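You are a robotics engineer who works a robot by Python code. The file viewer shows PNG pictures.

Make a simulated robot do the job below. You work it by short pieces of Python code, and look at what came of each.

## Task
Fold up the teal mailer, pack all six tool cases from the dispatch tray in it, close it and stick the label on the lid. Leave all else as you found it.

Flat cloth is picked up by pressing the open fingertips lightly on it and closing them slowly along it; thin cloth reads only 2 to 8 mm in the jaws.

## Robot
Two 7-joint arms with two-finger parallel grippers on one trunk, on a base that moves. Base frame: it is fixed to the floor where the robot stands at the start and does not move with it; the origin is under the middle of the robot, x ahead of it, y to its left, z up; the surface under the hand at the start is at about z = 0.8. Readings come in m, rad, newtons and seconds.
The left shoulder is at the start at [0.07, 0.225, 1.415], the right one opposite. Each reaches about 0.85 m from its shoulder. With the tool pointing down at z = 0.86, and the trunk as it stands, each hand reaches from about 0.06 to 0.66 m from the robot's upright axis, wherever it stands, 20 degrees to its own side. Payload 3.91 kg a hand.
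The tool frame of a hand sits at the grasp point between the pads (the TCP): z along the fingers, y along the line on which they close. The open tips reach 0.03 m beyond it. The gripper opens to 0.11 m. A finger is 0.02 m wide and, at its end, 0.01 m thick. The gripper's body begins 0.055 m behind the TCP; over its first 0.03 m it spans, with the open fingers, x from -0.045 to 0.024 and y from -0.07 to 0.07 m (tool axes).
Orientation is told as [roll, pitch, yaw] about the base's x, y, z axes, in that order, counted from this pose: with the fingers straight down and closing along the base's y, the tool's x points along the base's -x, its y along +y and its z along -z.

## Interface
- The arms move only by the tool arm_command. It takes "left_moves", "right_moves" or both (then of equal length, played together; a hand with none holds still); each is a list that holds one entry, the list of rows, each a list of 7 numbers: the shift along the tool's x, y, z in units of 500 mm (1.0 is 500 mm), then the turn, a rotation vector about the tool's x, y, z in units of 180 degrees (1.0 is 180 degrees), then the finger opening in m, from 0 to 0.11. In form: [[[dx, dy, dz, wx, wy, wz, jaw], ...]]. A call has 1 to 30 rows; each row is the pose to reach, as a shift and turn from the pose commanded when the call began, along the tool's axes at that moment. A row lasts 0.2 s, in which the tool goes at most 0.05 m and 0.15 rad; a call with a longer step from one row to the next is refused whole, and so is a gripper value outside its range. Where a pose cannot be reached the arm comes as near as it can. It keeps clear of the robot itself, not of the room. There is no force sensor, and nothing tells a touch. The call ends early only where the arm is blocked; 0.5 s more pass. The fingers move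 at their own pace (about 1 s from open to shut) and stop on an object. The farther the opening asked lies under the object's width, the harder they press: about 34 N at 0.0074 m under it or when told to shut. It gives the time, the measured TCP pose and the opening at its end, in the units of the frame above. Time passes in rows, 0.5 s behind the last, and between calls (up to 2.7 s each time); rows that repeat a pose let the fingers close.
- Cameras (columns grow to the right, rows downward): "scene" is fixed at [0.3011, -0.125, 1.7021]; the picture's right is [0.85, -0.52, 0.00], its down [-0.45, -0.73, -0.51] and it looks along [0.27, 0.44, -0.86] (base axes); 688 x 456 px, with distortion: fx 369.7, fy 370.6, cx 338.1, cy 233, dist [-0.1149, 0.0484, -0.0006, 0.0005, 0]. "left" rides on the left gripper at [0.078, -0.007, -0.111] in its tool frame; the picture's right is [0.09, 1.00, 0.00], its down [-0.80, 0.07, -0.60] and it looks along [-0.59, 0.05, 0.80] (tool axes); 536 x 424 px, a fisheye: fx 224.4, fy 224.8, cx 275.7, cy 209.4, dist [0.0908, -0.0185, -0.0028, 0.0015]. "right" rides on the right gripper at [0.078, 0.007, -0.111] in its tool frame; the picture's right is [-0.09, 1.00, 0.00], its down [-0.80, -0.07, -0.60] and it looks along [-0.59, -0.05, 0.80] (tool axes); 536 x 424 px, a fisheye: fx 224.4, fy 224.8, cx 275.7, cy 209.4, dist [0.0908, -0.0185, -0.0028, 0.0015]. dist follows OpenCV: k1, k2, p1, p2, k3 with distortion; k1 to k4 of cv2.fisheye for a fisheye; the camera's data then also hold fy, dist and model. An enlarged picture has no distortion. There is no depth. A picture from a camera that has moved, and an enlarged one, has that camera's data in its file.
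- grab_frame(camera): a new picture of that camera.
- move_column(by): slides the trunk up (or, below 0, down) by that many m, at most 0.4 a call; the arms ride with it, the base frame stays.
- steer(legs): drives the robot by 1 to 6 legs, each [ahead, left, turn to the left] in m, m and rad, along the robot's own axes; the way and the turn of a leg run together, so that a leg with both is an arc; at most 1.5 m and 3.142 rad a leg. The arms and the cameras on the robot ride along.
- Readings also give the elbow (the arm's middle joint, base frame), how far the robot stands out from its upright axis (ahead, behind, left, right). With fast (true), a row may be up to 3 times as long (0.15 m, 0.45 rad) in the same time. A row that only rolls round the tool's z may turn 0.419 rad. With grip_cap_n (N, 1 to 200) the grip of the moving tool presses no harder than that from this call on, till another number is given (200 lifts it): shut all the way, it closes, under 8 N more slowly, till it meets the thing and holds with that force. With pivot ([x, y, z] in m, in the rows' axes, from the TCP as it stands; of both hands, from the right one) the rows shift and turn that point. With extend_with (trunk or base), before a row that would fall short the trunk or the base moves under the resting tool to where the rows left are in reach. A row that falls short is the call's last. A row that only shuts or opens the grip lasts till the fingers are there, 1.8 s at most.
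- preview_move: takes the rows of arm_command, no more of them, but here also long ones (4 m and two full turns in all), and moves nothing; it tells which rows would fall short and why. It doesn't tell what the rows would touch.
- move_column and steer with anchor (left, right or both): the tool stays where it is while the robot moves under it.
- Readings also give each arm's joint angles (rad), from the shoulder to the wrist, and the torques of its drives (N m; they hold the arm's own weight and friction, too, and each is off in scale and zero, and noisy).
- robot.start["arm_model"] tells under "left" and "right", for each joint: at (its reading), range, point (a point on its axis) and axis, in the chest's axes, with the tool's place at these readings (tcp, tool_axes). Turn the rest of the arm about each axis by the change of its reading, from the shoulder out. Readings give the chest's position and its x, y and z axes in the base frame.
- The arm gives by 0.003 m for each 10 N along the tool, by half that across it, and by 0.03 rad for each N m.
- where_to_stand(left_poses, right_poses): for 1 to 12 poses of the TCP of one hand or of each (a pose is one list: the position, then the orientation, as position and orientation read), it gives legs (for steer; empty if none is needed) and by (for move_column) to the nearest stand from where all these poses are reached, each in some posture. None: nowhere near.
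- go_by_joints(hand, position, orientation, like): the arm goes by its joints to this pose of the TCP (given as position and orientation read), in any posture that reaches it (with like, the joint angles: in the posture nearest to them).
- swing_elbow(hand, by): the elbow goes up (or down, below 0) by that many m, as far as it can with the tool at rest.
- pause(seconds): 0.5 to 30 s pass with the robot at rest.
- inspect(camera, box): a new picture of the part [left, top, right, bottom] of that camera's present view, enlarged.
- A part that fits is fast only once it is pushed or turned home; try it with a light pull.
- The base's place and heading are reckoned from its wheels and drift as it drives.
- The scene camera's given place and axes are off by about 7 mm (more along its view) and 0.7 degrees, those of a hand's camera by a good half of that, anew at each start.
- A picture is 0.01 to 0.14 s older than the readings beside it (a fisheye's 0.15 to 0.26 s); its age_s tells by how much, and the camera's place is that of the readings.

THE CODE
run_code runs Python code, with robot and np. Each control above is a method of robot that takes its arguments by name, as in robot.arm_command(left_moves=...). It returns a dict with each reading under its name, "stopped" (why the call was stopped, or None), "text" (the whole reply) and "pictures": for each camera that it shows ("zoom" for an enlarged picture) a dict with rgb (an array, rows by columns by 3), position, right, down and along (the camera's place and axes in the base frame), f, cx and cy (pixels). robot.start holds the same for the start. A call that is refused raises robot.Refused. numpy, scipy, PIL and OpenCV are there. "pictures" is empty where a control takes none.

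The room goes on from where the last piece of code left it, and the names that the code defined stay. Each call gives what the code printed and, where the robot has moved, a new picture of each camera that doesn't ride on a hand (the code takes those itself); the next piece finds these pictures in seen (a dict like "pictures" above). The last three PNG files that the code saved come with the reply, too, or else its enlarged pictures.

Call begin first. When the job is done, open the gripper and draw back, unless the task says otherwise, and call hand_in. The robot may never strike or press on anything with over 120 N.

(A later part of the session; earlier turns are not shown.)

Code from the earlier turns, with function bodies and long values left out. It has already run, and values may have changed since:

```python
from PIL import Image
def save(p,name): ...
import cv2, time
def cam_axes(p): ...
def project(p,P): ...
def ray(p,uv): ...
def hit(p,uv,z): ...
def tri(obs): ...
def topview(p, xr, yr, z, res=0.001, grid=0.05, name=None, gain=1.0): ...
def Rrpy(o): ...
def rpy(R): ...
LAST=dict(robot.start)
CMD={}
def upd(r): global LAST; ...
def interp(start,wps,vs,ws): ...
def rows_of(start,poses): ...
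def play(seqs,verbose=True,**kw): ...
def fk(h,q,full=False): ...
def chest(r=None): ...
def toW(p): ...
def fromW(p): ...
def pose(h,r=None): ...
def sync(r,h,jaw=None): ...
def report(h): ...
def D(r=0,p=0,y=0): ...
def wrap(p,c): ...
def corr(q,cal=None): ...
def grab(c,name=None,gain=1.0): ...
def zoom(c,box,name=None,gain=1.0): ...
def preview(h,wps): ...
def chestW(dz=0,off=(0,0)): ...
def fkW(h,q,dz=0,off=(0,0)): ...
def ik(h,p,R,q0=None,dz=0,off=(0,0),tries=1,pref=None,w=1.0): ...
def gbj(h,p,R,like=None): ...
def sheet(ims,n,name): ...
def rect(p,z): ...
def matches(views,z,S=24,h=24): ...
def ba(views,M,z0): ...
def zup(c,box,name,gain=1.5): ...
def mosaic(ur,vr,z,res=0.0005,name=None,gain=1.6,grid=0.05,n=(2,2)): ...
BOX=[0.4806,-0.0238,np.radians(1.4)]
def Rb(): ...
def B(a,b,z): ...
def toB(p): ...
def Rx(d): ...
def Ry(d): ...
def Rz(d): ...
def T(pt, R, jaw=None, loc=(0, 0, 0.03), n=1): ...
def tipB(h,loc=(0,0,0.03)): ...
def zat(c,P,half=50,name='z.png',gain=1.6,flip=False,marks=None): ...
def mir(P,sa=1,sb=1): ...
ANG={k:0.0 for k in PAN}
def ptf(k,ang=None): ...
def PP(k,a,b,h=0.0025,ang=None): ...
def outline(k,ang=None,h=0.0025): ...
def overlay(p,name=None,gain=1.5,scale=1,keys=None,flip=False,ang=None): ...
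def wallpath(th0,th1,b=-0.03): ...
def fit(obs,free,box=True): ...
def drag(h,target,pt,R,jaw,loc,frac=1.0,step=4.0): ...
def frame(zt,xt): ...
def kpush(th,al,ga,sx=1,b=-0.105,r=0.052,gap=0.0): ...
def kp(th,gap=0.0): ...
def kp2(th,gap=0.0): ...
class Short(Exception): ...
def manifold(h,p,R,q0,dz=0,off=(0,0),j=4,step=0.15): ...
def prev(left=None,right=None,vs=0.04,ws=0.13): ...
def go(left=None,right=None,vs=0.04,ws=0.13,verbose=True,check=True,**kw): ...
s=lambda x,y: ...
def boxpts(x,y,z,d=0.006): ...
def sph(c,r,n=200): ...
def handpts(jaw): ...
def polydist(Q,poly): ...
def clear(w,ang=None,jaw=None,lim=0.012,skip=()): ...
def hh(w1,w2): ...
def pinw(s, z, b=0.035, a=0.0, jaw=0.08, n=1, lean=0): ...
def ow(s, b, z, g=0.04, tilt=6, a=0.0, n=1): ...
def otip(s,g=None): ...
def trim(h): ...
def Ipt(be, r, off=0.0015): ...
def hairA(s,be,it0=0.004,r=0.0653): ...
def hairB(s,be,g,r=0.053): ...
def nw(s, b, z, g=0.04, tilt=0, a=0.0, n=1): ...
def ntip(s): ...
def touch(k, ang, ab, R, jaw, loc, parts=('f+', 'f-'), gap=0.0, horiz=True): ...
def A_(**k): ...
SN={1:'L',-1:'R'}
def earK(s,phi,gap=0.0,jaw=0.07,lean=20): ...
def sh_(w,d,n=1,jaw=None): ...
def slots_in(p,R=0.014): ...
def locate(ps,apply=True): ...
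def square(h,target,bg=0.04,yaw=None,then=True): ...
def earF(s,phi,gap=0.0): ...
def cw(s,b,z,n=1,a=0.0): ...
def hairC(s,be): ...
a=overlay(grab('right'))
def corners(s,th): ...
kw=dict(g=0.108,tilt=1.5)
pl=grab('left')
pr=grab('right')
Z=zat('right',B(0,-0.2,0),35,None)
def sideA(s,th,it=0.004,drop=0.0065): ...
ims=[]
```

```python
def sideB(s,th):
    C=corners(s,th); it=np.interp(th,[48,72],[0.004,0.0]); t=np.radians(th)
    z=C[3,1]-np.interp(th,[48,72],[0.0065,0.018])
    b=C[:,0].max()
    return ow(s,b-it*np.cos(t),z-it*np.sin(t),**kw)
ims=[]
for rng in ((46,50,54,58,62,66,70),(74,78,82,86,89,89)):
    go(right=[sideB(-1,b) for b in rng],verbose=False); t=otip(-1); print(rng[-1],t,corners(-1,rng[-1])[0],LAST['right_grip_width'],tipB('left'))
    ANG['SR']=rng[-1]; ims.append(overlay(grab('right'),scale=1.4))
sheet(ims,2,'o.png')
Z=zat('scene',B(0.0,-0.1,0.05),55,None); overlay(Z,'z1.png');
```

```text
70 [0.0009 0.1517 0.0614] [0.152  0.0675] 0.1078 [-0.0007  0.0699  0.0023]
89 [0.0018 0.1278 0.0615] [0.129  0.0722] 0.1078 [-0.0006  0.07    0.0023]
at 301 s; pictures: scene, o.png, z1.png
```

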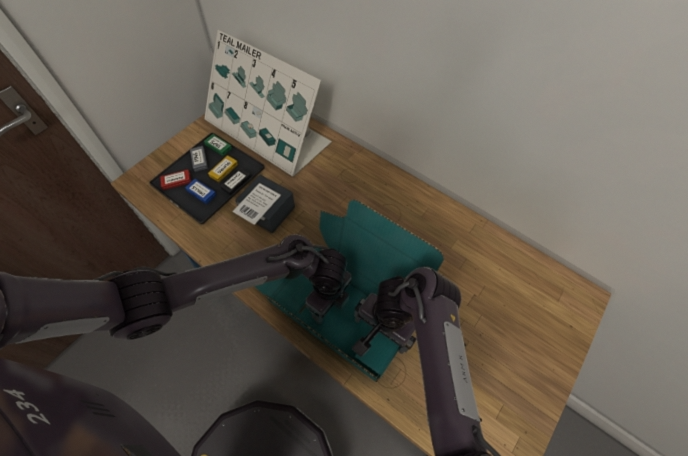

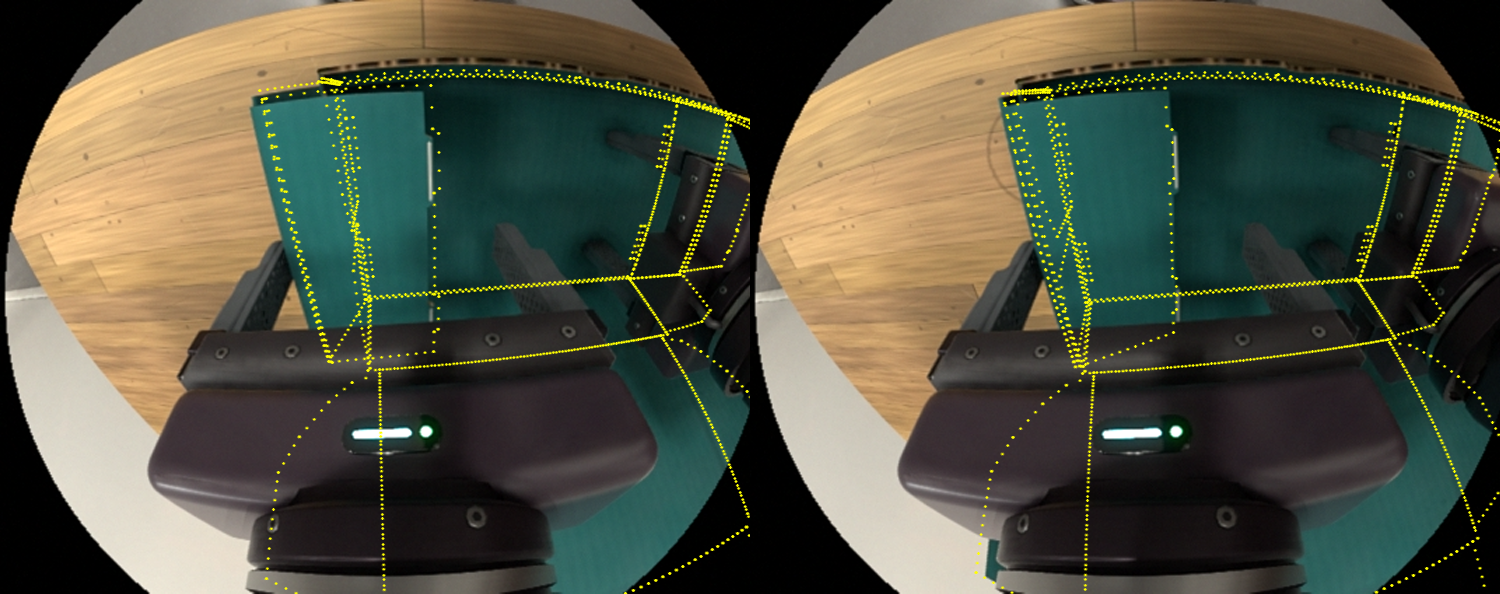

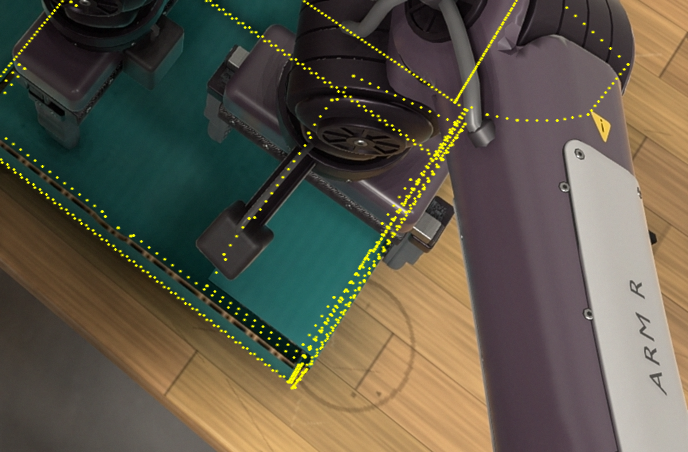

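```python
def Npt(be,r=0.053):
    t=np.radians(be); ps=np.radians(90+be)
    return np.array([0.1265-0.007*np.sin(t/2)+r*np.cos(ps)+0.0015*np.sin(ps),0.0725+0.007*np.cos(t/2)+r*np.sin(ps)-0.0015*np.cos(ps)])
def roll(s,be,bo=0.1285):
    b,z=Npt(be); return ow(s,bo,z,g=bo-b,tilt=0)
go(right=[ow(-1,0.1285,0.0635,g=g,tilt=1.5) for g in (0.10,0.09,0.08,0.072,0.065,0.059,0.059)],verbose=False); print(otip(-1),ntip(-1))
ims=[]
for rng in ((114,122,130,137,143,143),(149,155,161,161)):
    go(right=[roll(-1,b) for b in rng],verbose=False); print(rng[-1],otip(-1),ntip(-1),Npt(rng[-1]),LAST['right_grip_width'],tipB('left'))
    ANG['PR']=ANG['IR']=rng[-1]/2; ims.append(overlay(grab('right'),scale=1.4))
sheet(ims,2,'o.png')
Z=zat('scene',B(0.0,-0.1,0.05),55,None); overlay(Z,'z1.png');
```

```text
[0.0003 0.1276 0.0645] [0.0005 0.0683 0.066 ]
143 [0.     0.1272 0.0353] [0.0004 0.0857 0.0353] [0.0868 0.0333] 0.0415 [-0.0005  0.07    0.0023]
161 [0.0013 0.1256 0.0272] [0.0014 0.0968 0.0274] [0.1009 0.024 ] 0.0288 [-0.0005  0.0699  0.0023]
at 306 s; pictures: scene, o.png, z1.png
```

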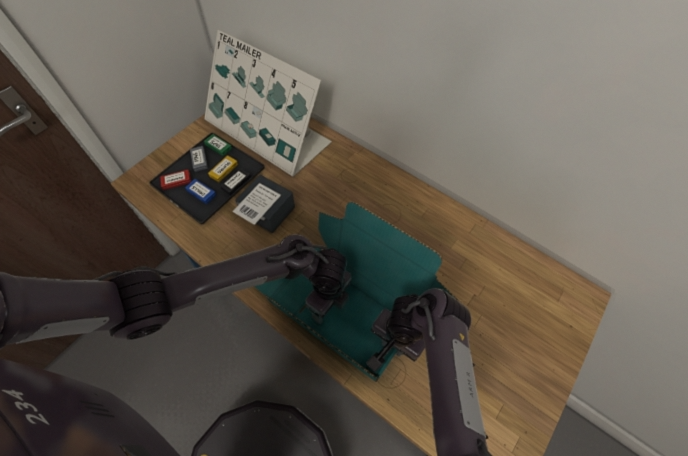

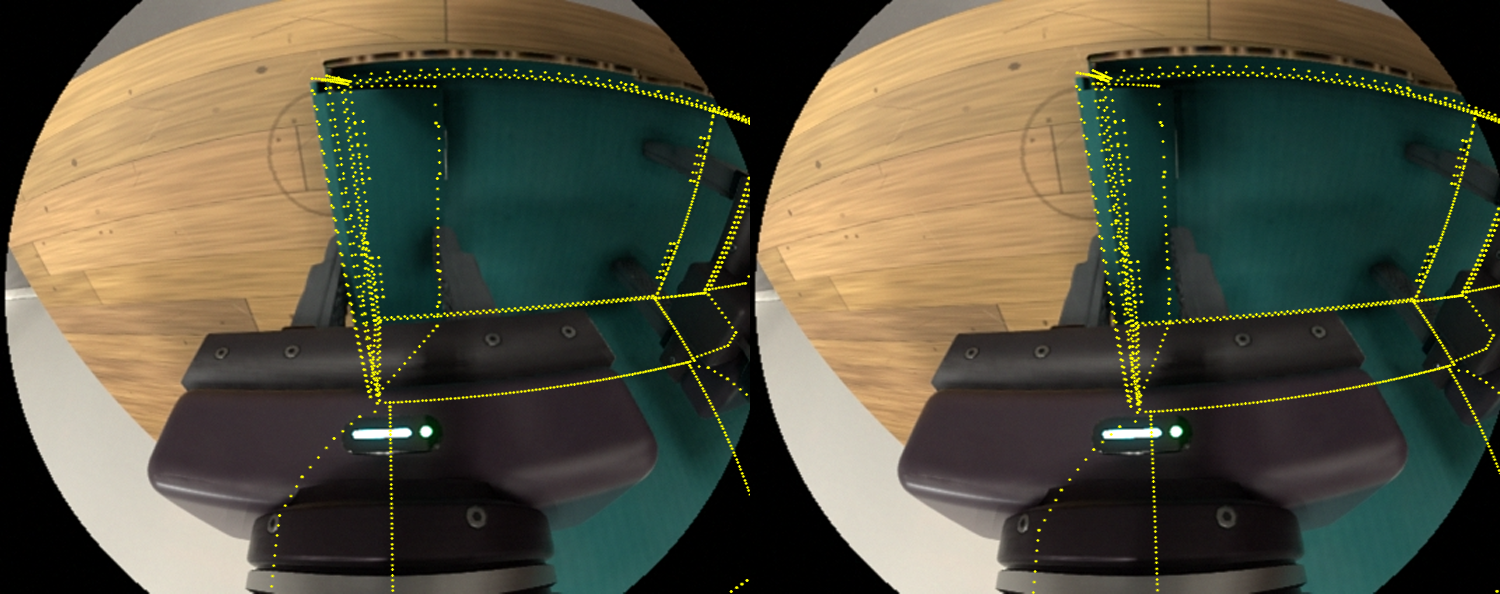

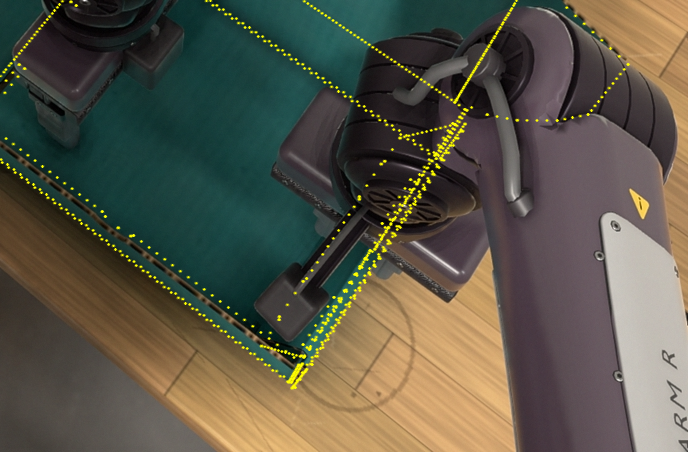

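```python
ims=[]
for g in (0.020,0.014,0.007):
    go(right=[ow(-1,0.1285,0.022,g=g,tilt=0,n=3)],verbose=False,grip_cap_n=34); print(g,otip(-1),ntip(-1),LAST['right_grip_width'],tipB('left'))
    Z=zat('right',B(-0.045,-0.11,0.015),45,None,2.6); ims.append(Z['im'])
sheet(ims,3,'o.png')
```

```text
0.02 [0.0008 0.1281 0.024 ] [0.001  0.1049 0.024 ] 0.0232 [-0.0005  0.0699  0.0023]
0.014 [0.0009 0.1267 0.0231] [0.001  0.1125 0.0231] 0.0142 [-0.0004  0.0699  0.0023]
0.007 [0.0005 0.1266 0.0241] [0.0005 0.1176 0.0241] 0.009 [-0.0004  0.0698  0.0023]
at 310 s; pictures: scene, o.png
```

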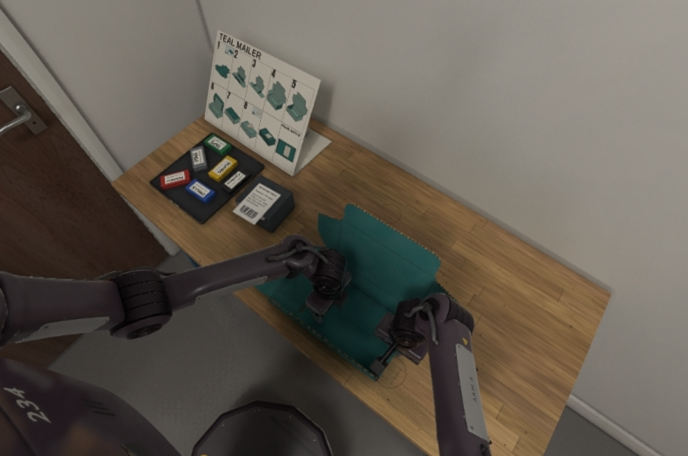

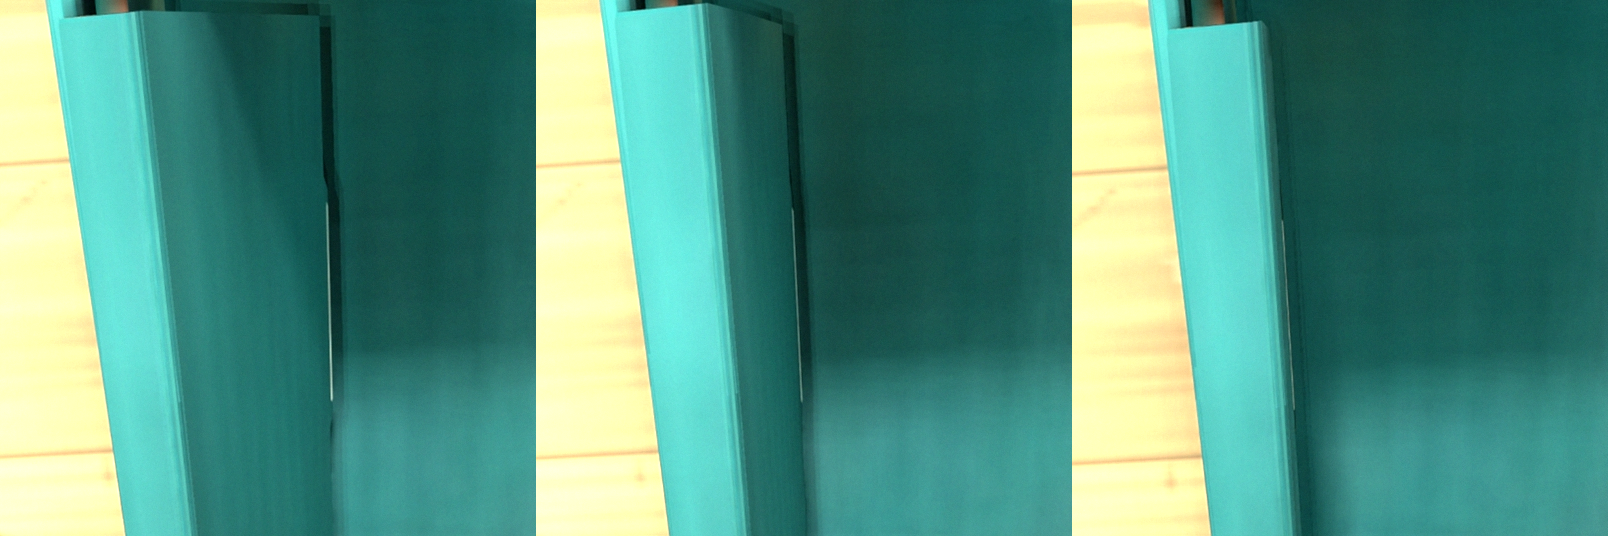

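```python
ims=[]
go(right=[T((0,-0.1235,0.022),D(),0.004,n=3)],verbose=False); print(otip(-1),ntip(-1),LAST['right_grip_width'])
for g in (0.018,0.03):
    go(right=[T((0,-0.1235,0.022),D(),g,n=4)],verbose=False); print(g,otip(-1),ntip(-1),LAST['right_grip_width'],tipB('left'))
    Z=zat('right',B(-0.045,-0.11,0.015),45,None,2.6); ims.append(Z['im'])
sheet(ims,2,'o.png')
```

```text
[0.0005 0.1265 0.024 ] [0.0005 0.1179 0.024 ] 0.0086
0.018 [0.0003 0.131  0.0229] [0.0004 0.1122 0.0231] 0.0188 [-0.0003  0.0698  0.0023]
0.03 [0.0001 0.1366 0.0232] [0.0002 0.1067 0.0232] 0.0299 [-0.0003  0.0698  0.0023]
at 315 s; pictures: scene, o.png
```

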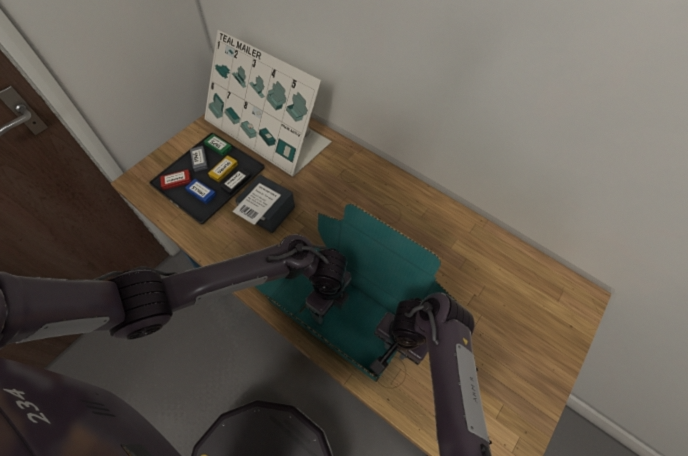

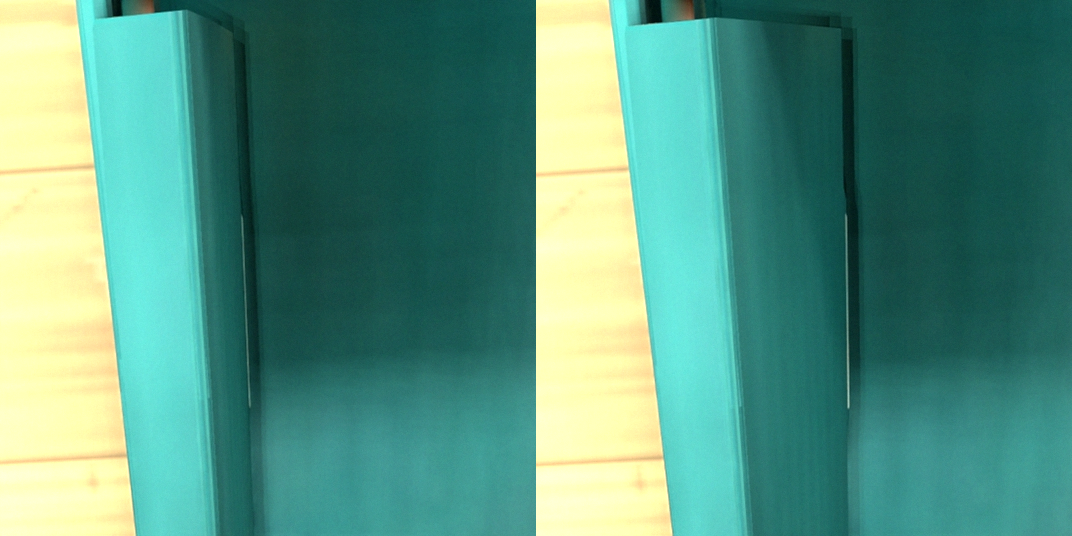

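```python
ims=[]
go(right=[T((0,-0.1235,0.032),D(),0.03,n=3),T((0,-0.1245,0.032),D(),0.016,n=3),T((0,-0.1245,0.032),D(),0.0065,n=4)],verbose=False); print(otip(-1),ntip(-1),LAST['right_grip_width'])
ims.append(zat('right',B(-0.045,-0.11,0.015),45,None,2.6)['im'])
go(right=[T((0,-0.1245,0.018),D(),0.0065,n=7)],verbose=False); print(otip(-1),ntip(-1),LAST['right_grip_width'],tipB('left'))
ims.append(zat('right',B(-0.045,-0.11,0.015),45,None,2.6)['im'])
go(right=[T((0,-0.1245,0.018),D(),0.02,n=4)],verbose=False); print(otip(-1),ntip(-1),LAST['right_grip_width'])
ims.append(zat('right',B(-0.045,-0.11,0.015),45,None,2.6)['im'])
sheet(ims,3,'o.png')
```

```text
[0.0008 0.1251 0.0312] [0.0009 0.1167 0.0312] 0.0084
[0.0018 0.1249 0.0301] [0.0018 0.1159 0.0301] 0.009 [-0.0007  0.0692  0.0025]
[0.0012 0.1324 0.0198] [0.0012 0.1126 0.0198] 0.0198
at 321 s; pictures: scene, o.png
```

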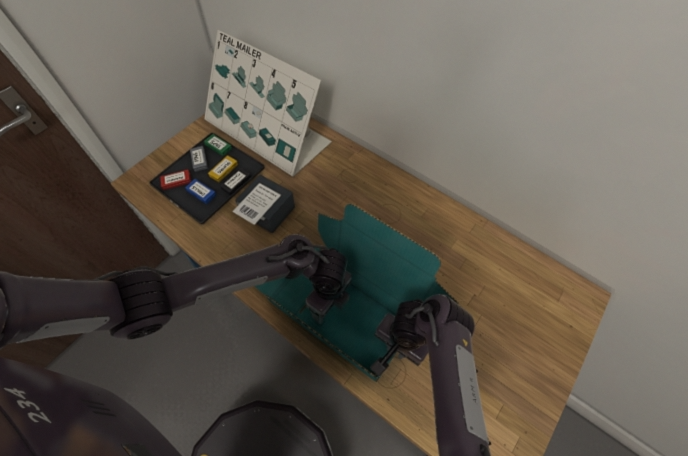

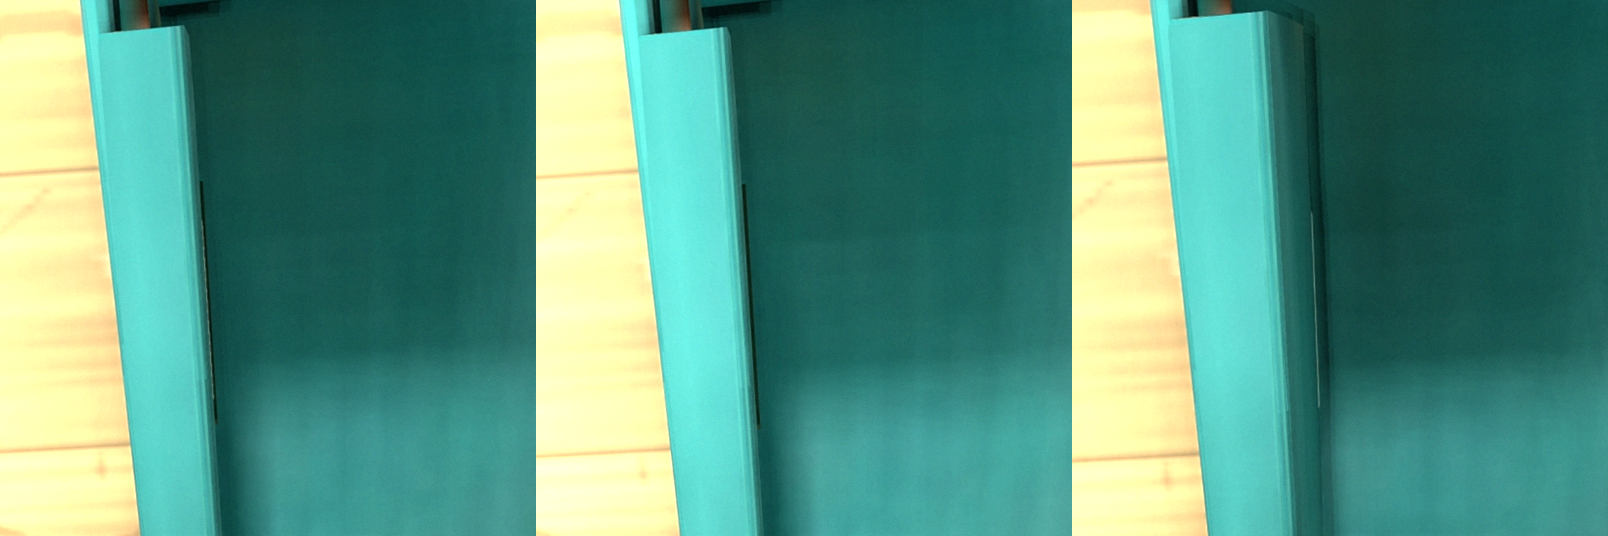

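```python
go(right=[T((0,-0.1245,0.022),D(),0.02,n=2),T((0,-0.1245,0.022),D(),0.007,n=5)],verbose=False); print(otip(-1),ntip(-1),LAST['right_grip_width'])
go(left=[pinw(1,0.06,b=0.068),T((0.0,0.07,0.06),D(0,0,-20),0.08),T((0.0,0.05,0.02),D(0,0,-20),0.08)])
ANG['PR']=ANG['IR']=90; ANG['SR']=90; ANG['K']=87
pl=grab('left'); overlay(pl,'o.png',scale=1.4,gain=2)
zat('left',B(-0.04,-0.118,0.01),30,'z1.png',3.0);
zat('left',B(0,-0.118,0.04),70,'z2.png',2.5);
```

```text
[0.0011 0.1248 0.0233] [0.0011 0.116  0.0233] 0.0088
left pos [0.4142 0.0465 0.8479] rpy [  0.    0.1 -19.3] jaw 0.0799 err mm [ 1.1 -0.6 -2.1] rot err [ 0.   0.1 -0.4]
at 327 s; pictures: scene, o.png, z1.png, z2.png
```

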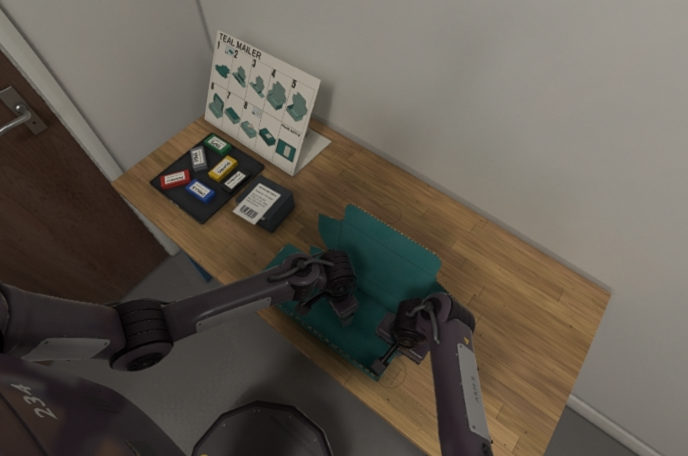

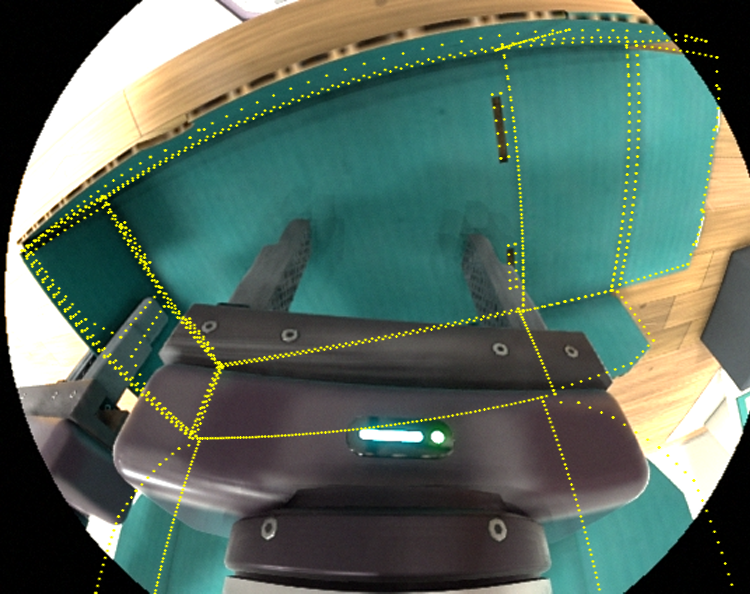

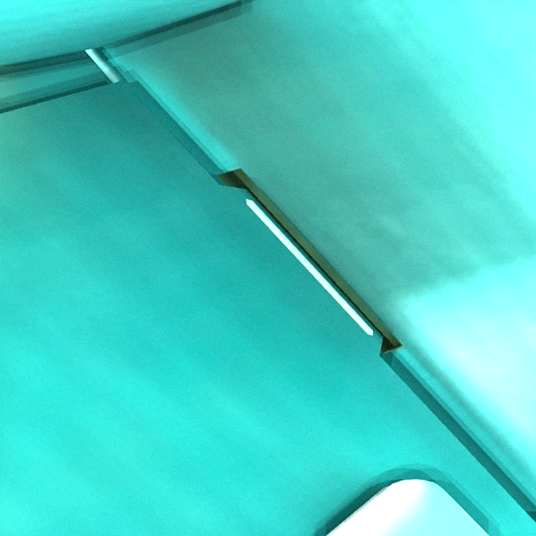

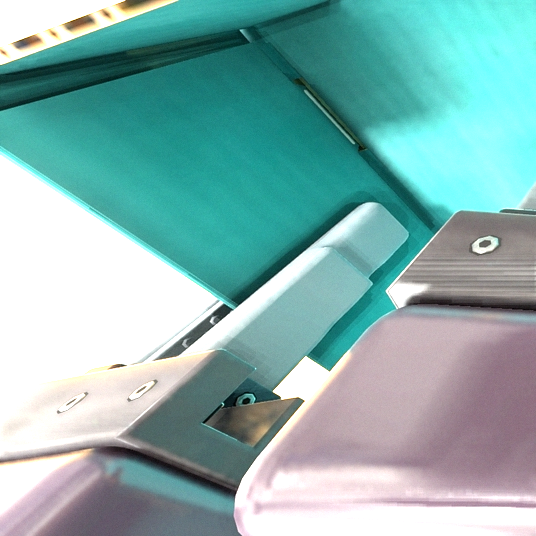

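```python
ims=[]
def tabview(): 
    Z=zat('left',B(-0.04,-0.118,0.01),28,None,2.2); return cv2.resize(Z['im'],(400,400))
go(right=[T((0,-0.123,0.022),D(),0.0105,n=4)],verbose=False); print(otip(-1),LAST['right_grip_width']); ims.append(tabview())
for zz in (0.016,0.010):
    go(right=[T((0,-0.123,zz),D(),0.0105,n=3)],verbose=False); print(otip(-1),LAST['right_grip_width']); ims.append(tabview())
sheet(ims,3,'o.png')
```

```text
[-0.0009  0.1287  0.0226] 0.0115
[0.0002 0.1287 0.0186] 0.0113
[0.0004 0.1269 0.0117] 0.0112
at 332 s; pictures: scene, o.png
```

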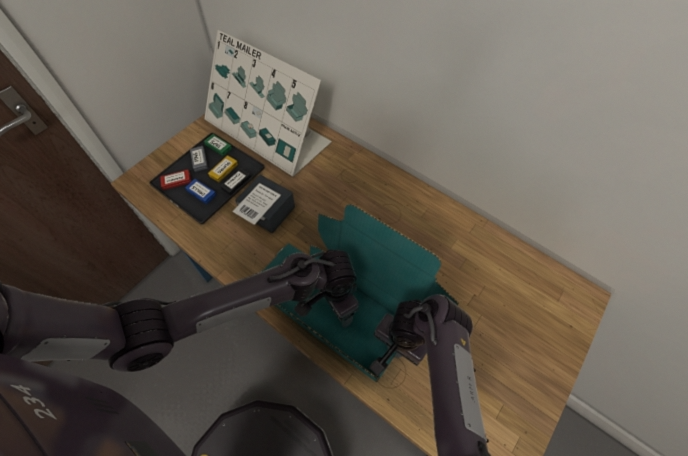

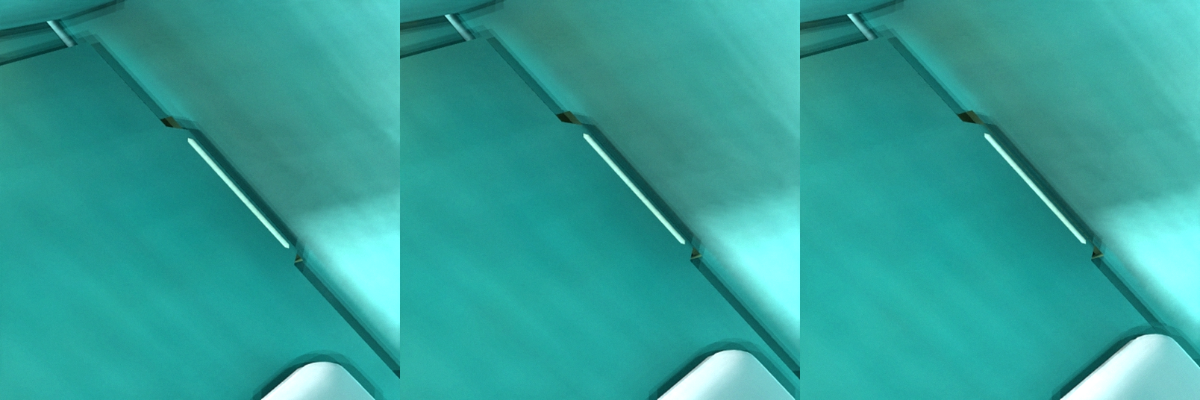

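```python
ims=[]
go(right=[T((0,-0.1235,0.013),D(),0.014,n=3),T((0,-0.1235,0.013),D(),0.0083,n=5)],verbose=False); print(otip(-1),LAST['right_grip_width']); ims.append(tabview())
for zz in (0.007,0.002):
    go(right=[T((0,-0.1235,zz),D(),0.0083,n=3)],verbose=False); print(otip(-1),LAST['right_grip_width']); ims.append(tabview())
sheet(ims,3,'o.png')
```

```text
[-0.0002  0.1273  0.0136] 0.0086
[0.0007 0.1262 0.0124] 0.0086
[0.0017 0.127  0.012 ] 0.0086
at 336 s; pictures: scene, o.png
```

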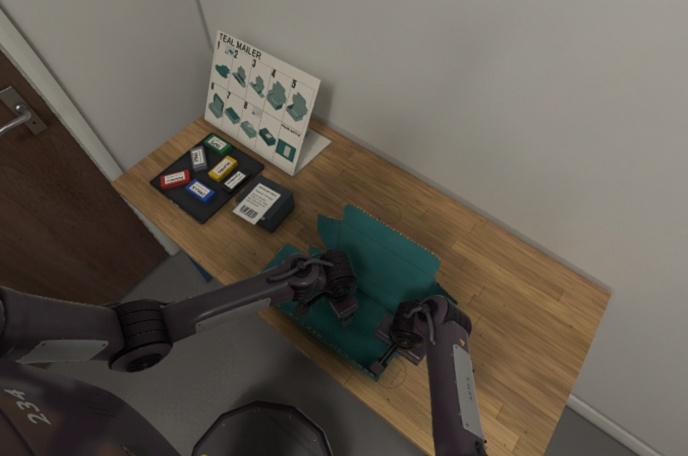

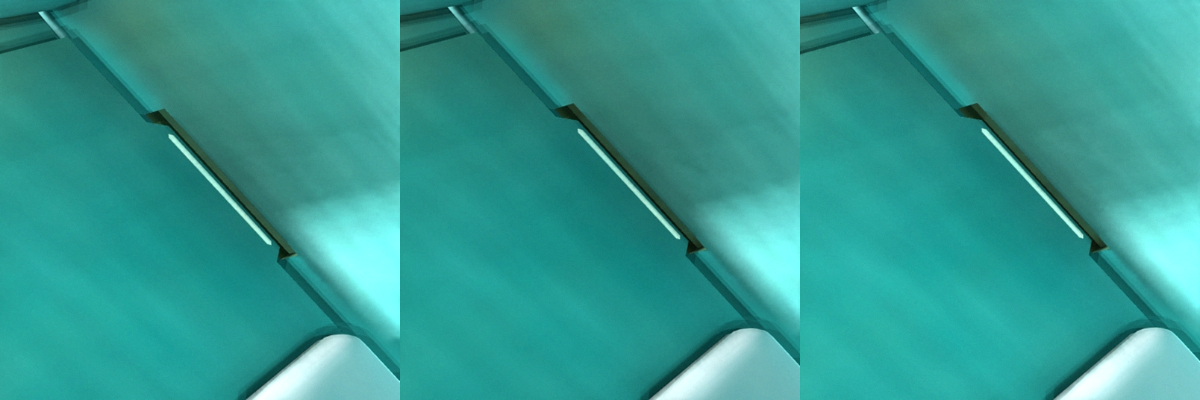

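```python
ims=[]
go(right=[T((0,-0.1235,0.012),D(),0.0083,n=2)],verbose=False)
go(right=[T((0,-0.1235,0.012),D(),0.0,n=6)],verbose=False,grip_cap_n=6); print(otip(-1),LAST['right_grip_width']); ims.append(tabview())
for zz in (0.006,0.001):
    go(right=[T((0,-0.1235,zz),D(),0.0,n=3)],verbose=False); print(otip(-1),LAST['right_grip_width']); ims.append(tabview())
sheet(ims,3,'o.png')
```

```text
[0.0011 0.1264 0.0141] 0.009
[-0.0007  0.125   0.0119] 0.009
[0.0028 0.1259 0.0059] 0.0091
at 341 s; pictures: scene, o.png
```

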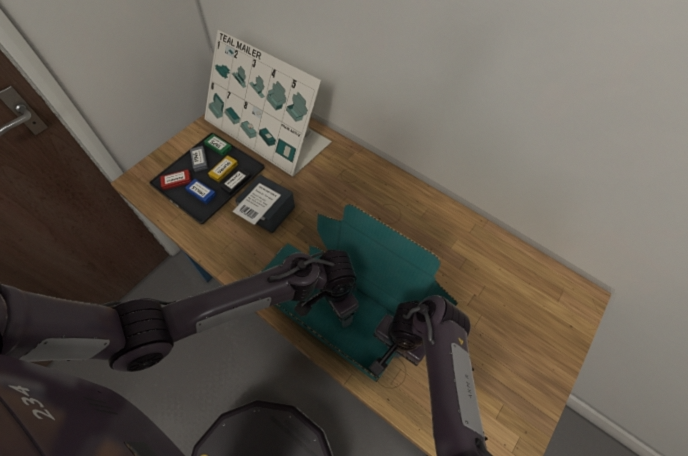

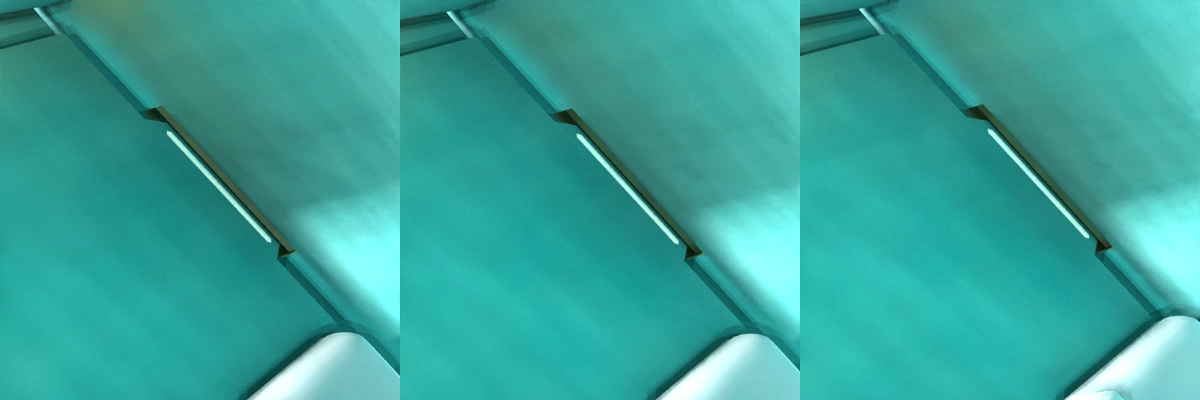

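```python
go(right=[T((0,-0.1235,0.006),D(),0.0,n=2)],left=[T((0.0,0.05,0.008),D(0,0,-20),0.08),T((0.0,0.05,-0.003),D(0,0,-20),0.08,n=3)],verbose=False)
Rr=D(0,-32,0); lr=(0.024,0,-0.055)
def railw(s,z,jaw=0.0,n=1,b=0.123,a=-0.015): return T((a,s*b,z),Rr,jaw,lr,n)
go(right=[T((0,-0.123,0.02),D(),0.013,n=4),railw(-1,0.086,0.013,n=8)]); print(tipB('right',lr),LAST['right_joint angles'])
go(right=[railw(-1,0.086,0.0,n=7)],grip_cap_n=6); trim('right')
ims=[tabview()]
for zz in (0.078,0.073,0.068,0.064):
    go(right=[railw(-1,zz,0.0,n=2)],verbose=False,check=False); print(zz,tipB('right',lr),LAST['right_grip_width'],tipB('left')); ims.append(tabview())
sheet(ims,3,'o.png')
```

```text
right pos [ 0.4515 -0.1236  0.8545] rpy [ -0.1 -32.1   1.1] jaw 0.0124 err mm [0.6 1.6 2.4] rot err [-0.  -0.1 -0.1]
[-0.0144 -0.1214  0.0883] [0.688, 0.548, -1.484, 1.339, -0.239, -0.777, 1.648]
right pos [ 0.4499 -0.124   0.8542] rpy [  0.2 -31.9   1.4] jaw 0.0089 err mm [-1.   1.1  2.1] rot err [0.2 0.1 0.4]
0.078 [-0.014 -0.123  0.082] 0.0094 [0.0019 0.0487 0.0036]
0.073 [-0.013  -0.1223  0.078 ] 0.0093 [0.0019 0.0487 0.0036]
0.068 [-0.0122 -0.1219  0.0754] 0.0095 [0.0018 0.0487 0.0036]
0.064 [-0.0119 -0.1222  0.074 ] 0.0098 [0.0019 0.0487 0.0036]
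at 350 s; pictures: scene, o.png
```

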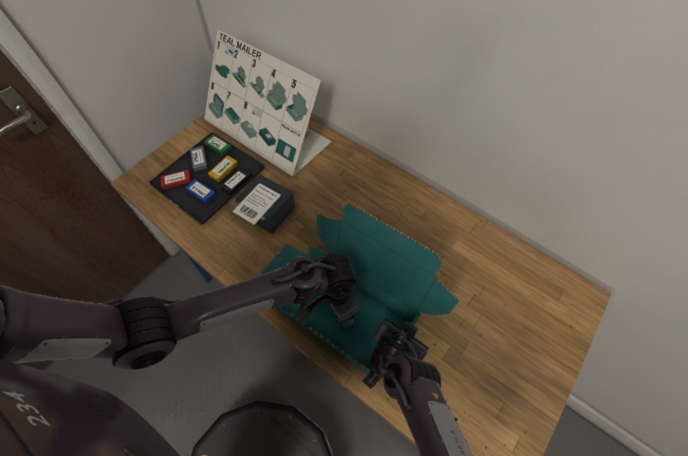

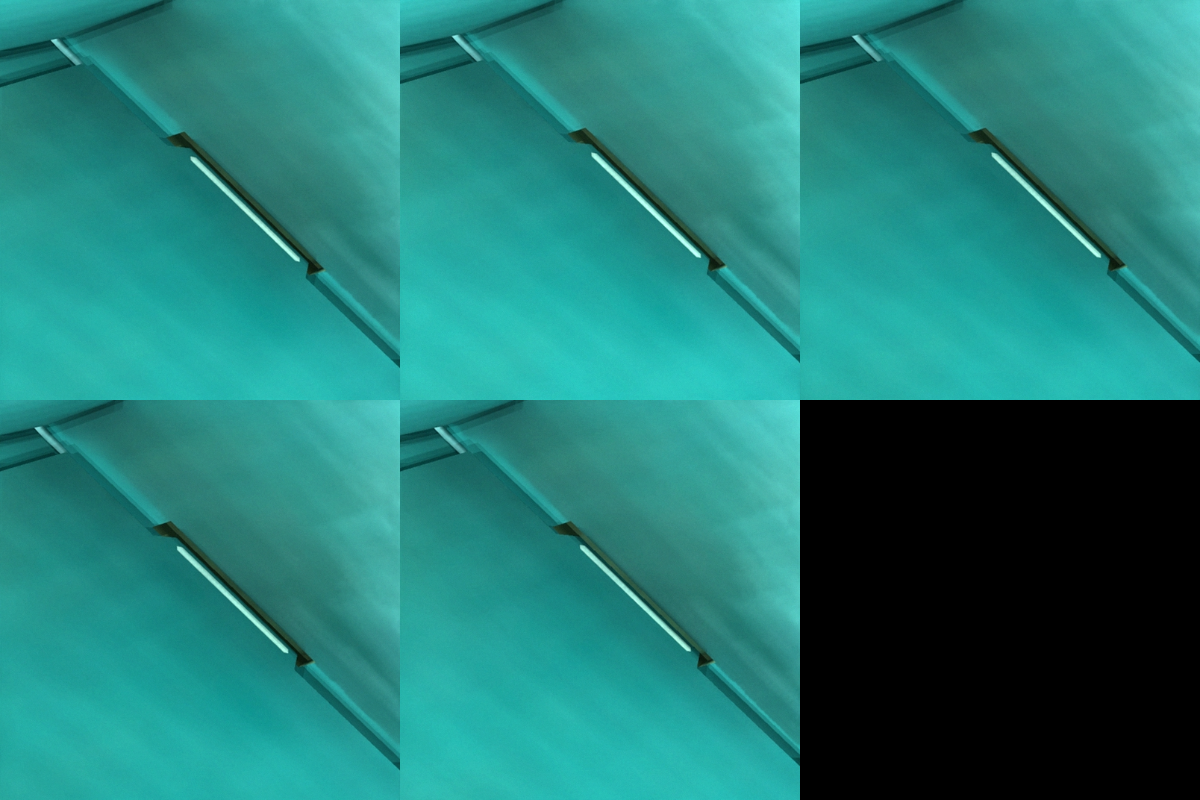

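```python
def tabview(): 
    Z=zat('left',B(-0.04,-0.118,0.006),18,None,2.2); return cv2.resize(Z['im'],(400,400))
ims=[tabview()]
for zz in (0.061,0.058):
    go(right=[railw(-1,zz,0.0,n=3)],verbose=False,check=False); print(zz,tipB('right',lr),LAST['right_grip_width'],LAST['right_joint torques']); ims.append(tabview())
sheet(ims,3,'o.png')
```

```text
0.061 [-0.0125 -0.1225  0.0734] 0.0099 [4.39, -0.06, 1.65, 0.88, -0.32, 0.65, 0.19]
0.058 [-0.0135 -0.1221  0.072 ] 0.0102 [2.64, -0.76, 0.9, -0.67, -0.62, 0.9, 0.13]
at 353 s; pictures: scene, o.png
```

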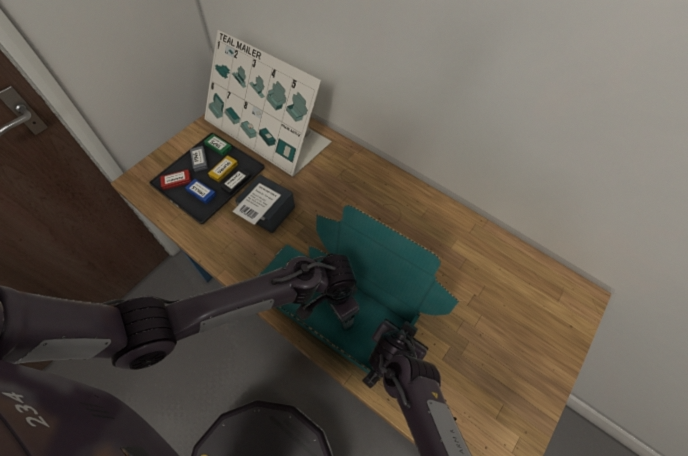

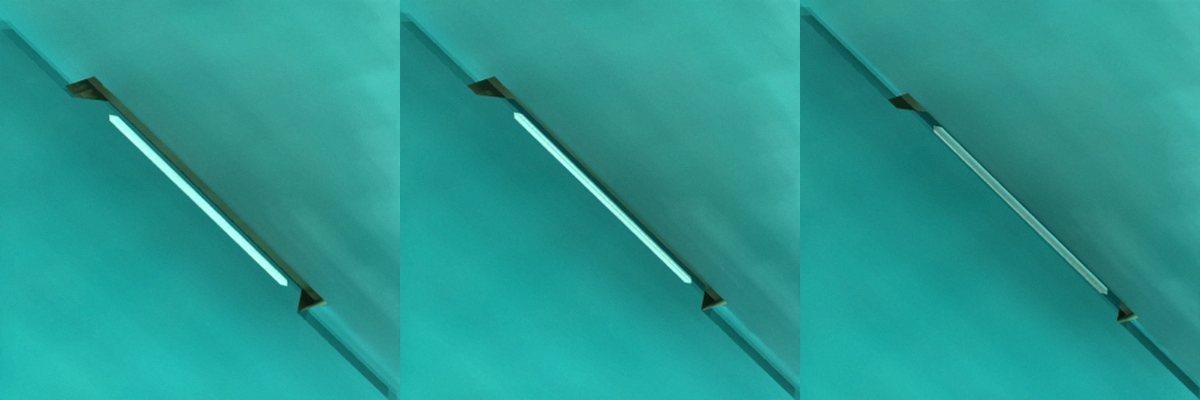

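```python
ims=[]
for zz in (0.055,):
    go(right=[railw(-1,zz,0.0,n=3)],verbose=False,check=False); print(zz,tipB('right',lr),LAST['right_grip_width'],LAST['right_joint torques']); ims.append(tabview())
go(right=[railw(-1,0.057,0.02,n=3)],verbose=False,check=False); print(tipB('right',lr),LAST['right_grip_width']); ims.append(tabview())
go(right=[railw(-1,0.07,0.02,n=2),railw(-1,0.085,0.02,n=3)],verbose=False,check=False); print(tipB('right',lr),LAST['right_grip_width']); ims.append(tabview())
sheet(ims,3,'o.png')
```

```text
0.055 [-0.0136 -0.1222  0.0716] 0.0102 [1.15, -1.08, 0.13, -1.23, -0.84, 1.06, 0.14]
[-0.0128 -0.1229  0.0719] 0.0201
[-0.0137 -0.1229  0.0858] 0.0201
at 357 s; pictures: scene, o.png
```

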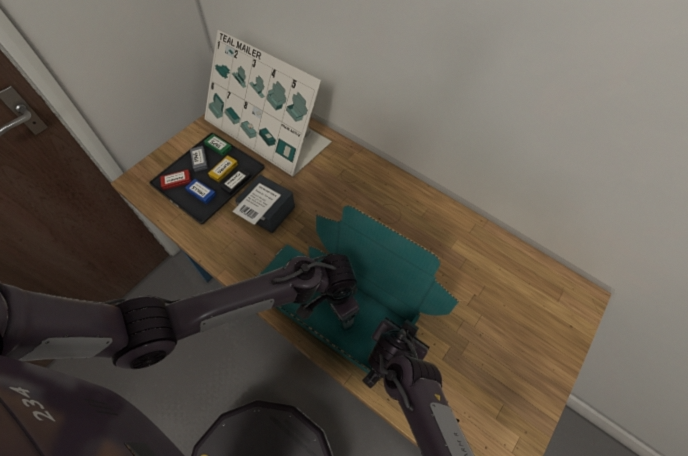

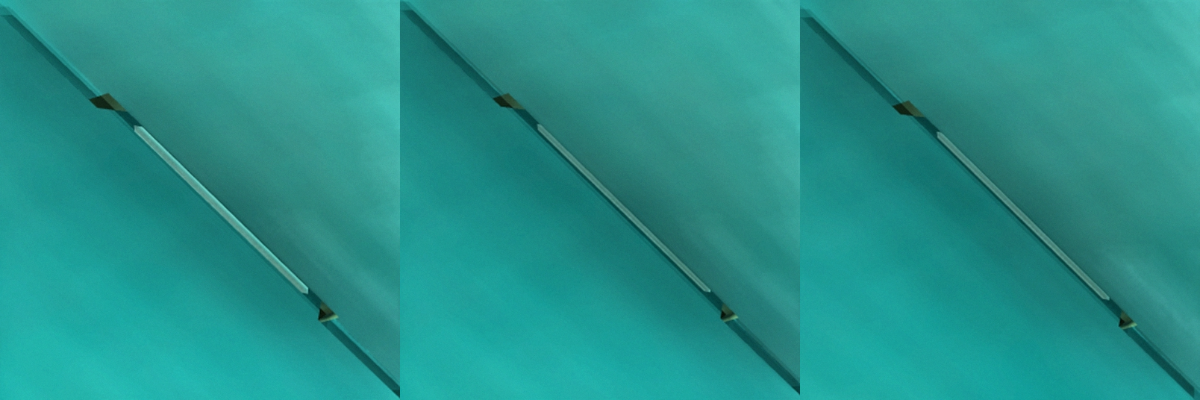

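```python
go(right=[railw(-1,0.088,0.05,n=3),railw(-1,0.15,0.05,a=-0.04)],grip_cap_n=20); robot.pause(seconds=2)
a=tabview(); Z=zat('left',B(0,-0.118,0.03),70,None,2.0); 
Image.fromarray(np.hstack([a,cv2.resize(Z['im'],(400,400))])).save('o.png')
Z=zoom('scene',[235,195,485,435]); overlay(Z,'z1.png',scale=1.5);
```

```text
right pos [ 0.426  -0.1268  0.9168] rpy [ -0.2 -32.1   0.6] jaw 0.05 err mm [ 0.1 -1.1  0.7] rot err [-0.1 -0.1 -0.6]
at 361 s; pictures: scene, o.png, z1.png
```

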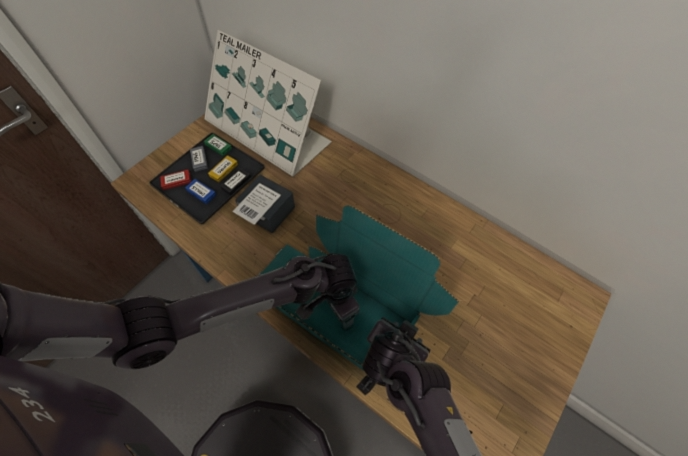

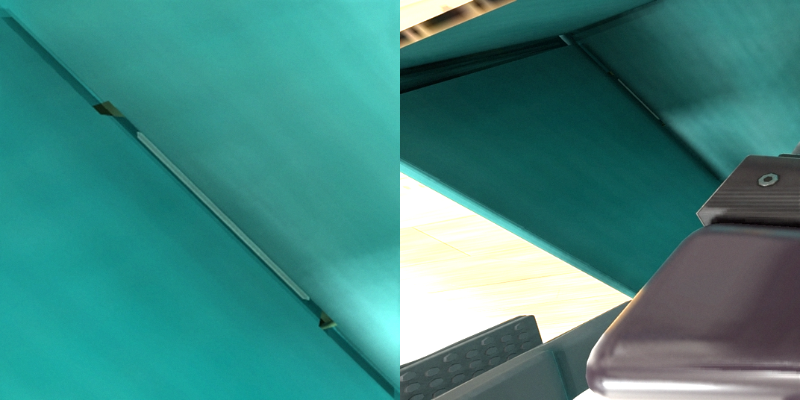

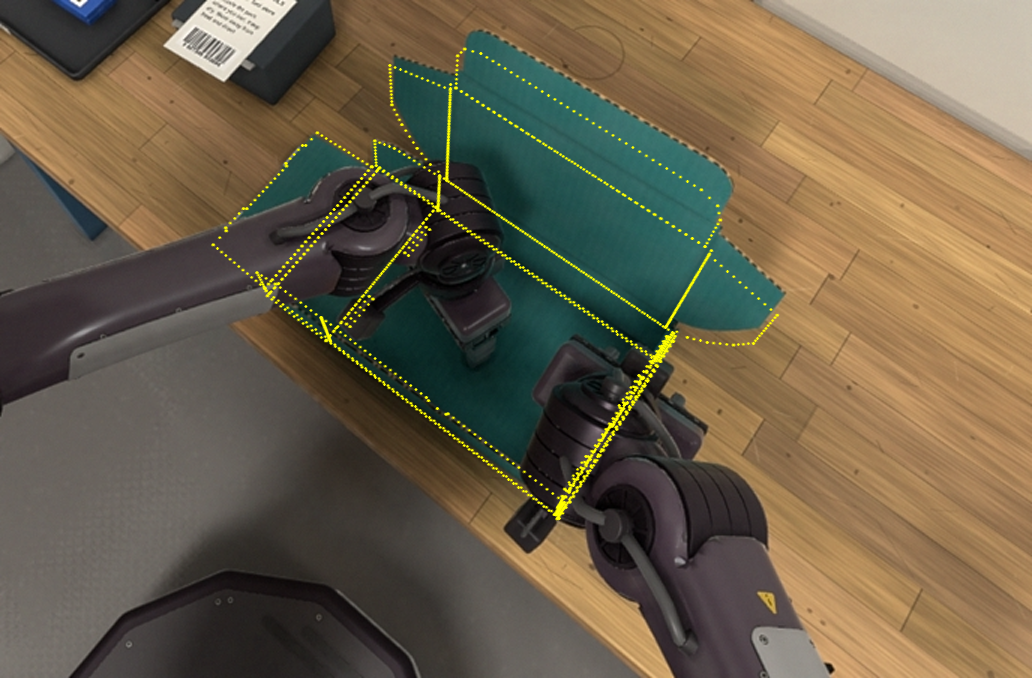

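```python
ANG.update(F=85.5,K=85.5,lid=-1,eFR=90,eKR=90,SR=90,PR=90,IR=90)
go(left=[T((0.0,0.05,0.10),D(0,0,-20),0.08),T((-0.02,0.20,0.10),D(0,-5,-45),0.07)],verbose=False)
go(right=[T((-0.01,-0.07,0.11),D(0,-8,45),0.08),pinw(-1,0.095,b=0.03)],verbose=False)
go(right=[pinw(-1,0.012,b=0.03),pinw(-1,-0.004,b=0.03,n=3)],vs=0.03)
go(left=[T((-0.01,0.15,0.10),D(0,0,0),0.07)])
pl=grab('left'); pr=grab('right'); locate([pl]); print(LAST['left_joint angles'],LAST['right_joint angles'])
sheet([overlay(pl,scale=1.4),overlay(pr,scale=1.4)],2,'o.png')
```

```text
right pos [ 0.4174 -0.0324  0.8324] rpy [-0.   0.1 90.4] jaw 0.0801 err mm [2.8 0.4 6.4] rot err [-0.1 -0.  -0.8]
left pos [0.3998 0.1466 0.9281] rpy [0.1 0.1 0.7] jaw 0.0698 err mm [-1.3 -0.3 -1.9] rot err [ 0.1  0.1 -0.4]
[('left', [-1.1, -0.1]), ('left', [-0.5, -1.8])]
BOX 0.4155 -0.0038 2.22 {} res [0.3 0.3]
[0.093, -0.021, -0.15, 1.524, -0.19, -1.62, 0.358] [0.937, 0.007, -1.611, 0.656, -1.021, -0.34, 0.555]
at 370 s; pictures: scene, o.png
```

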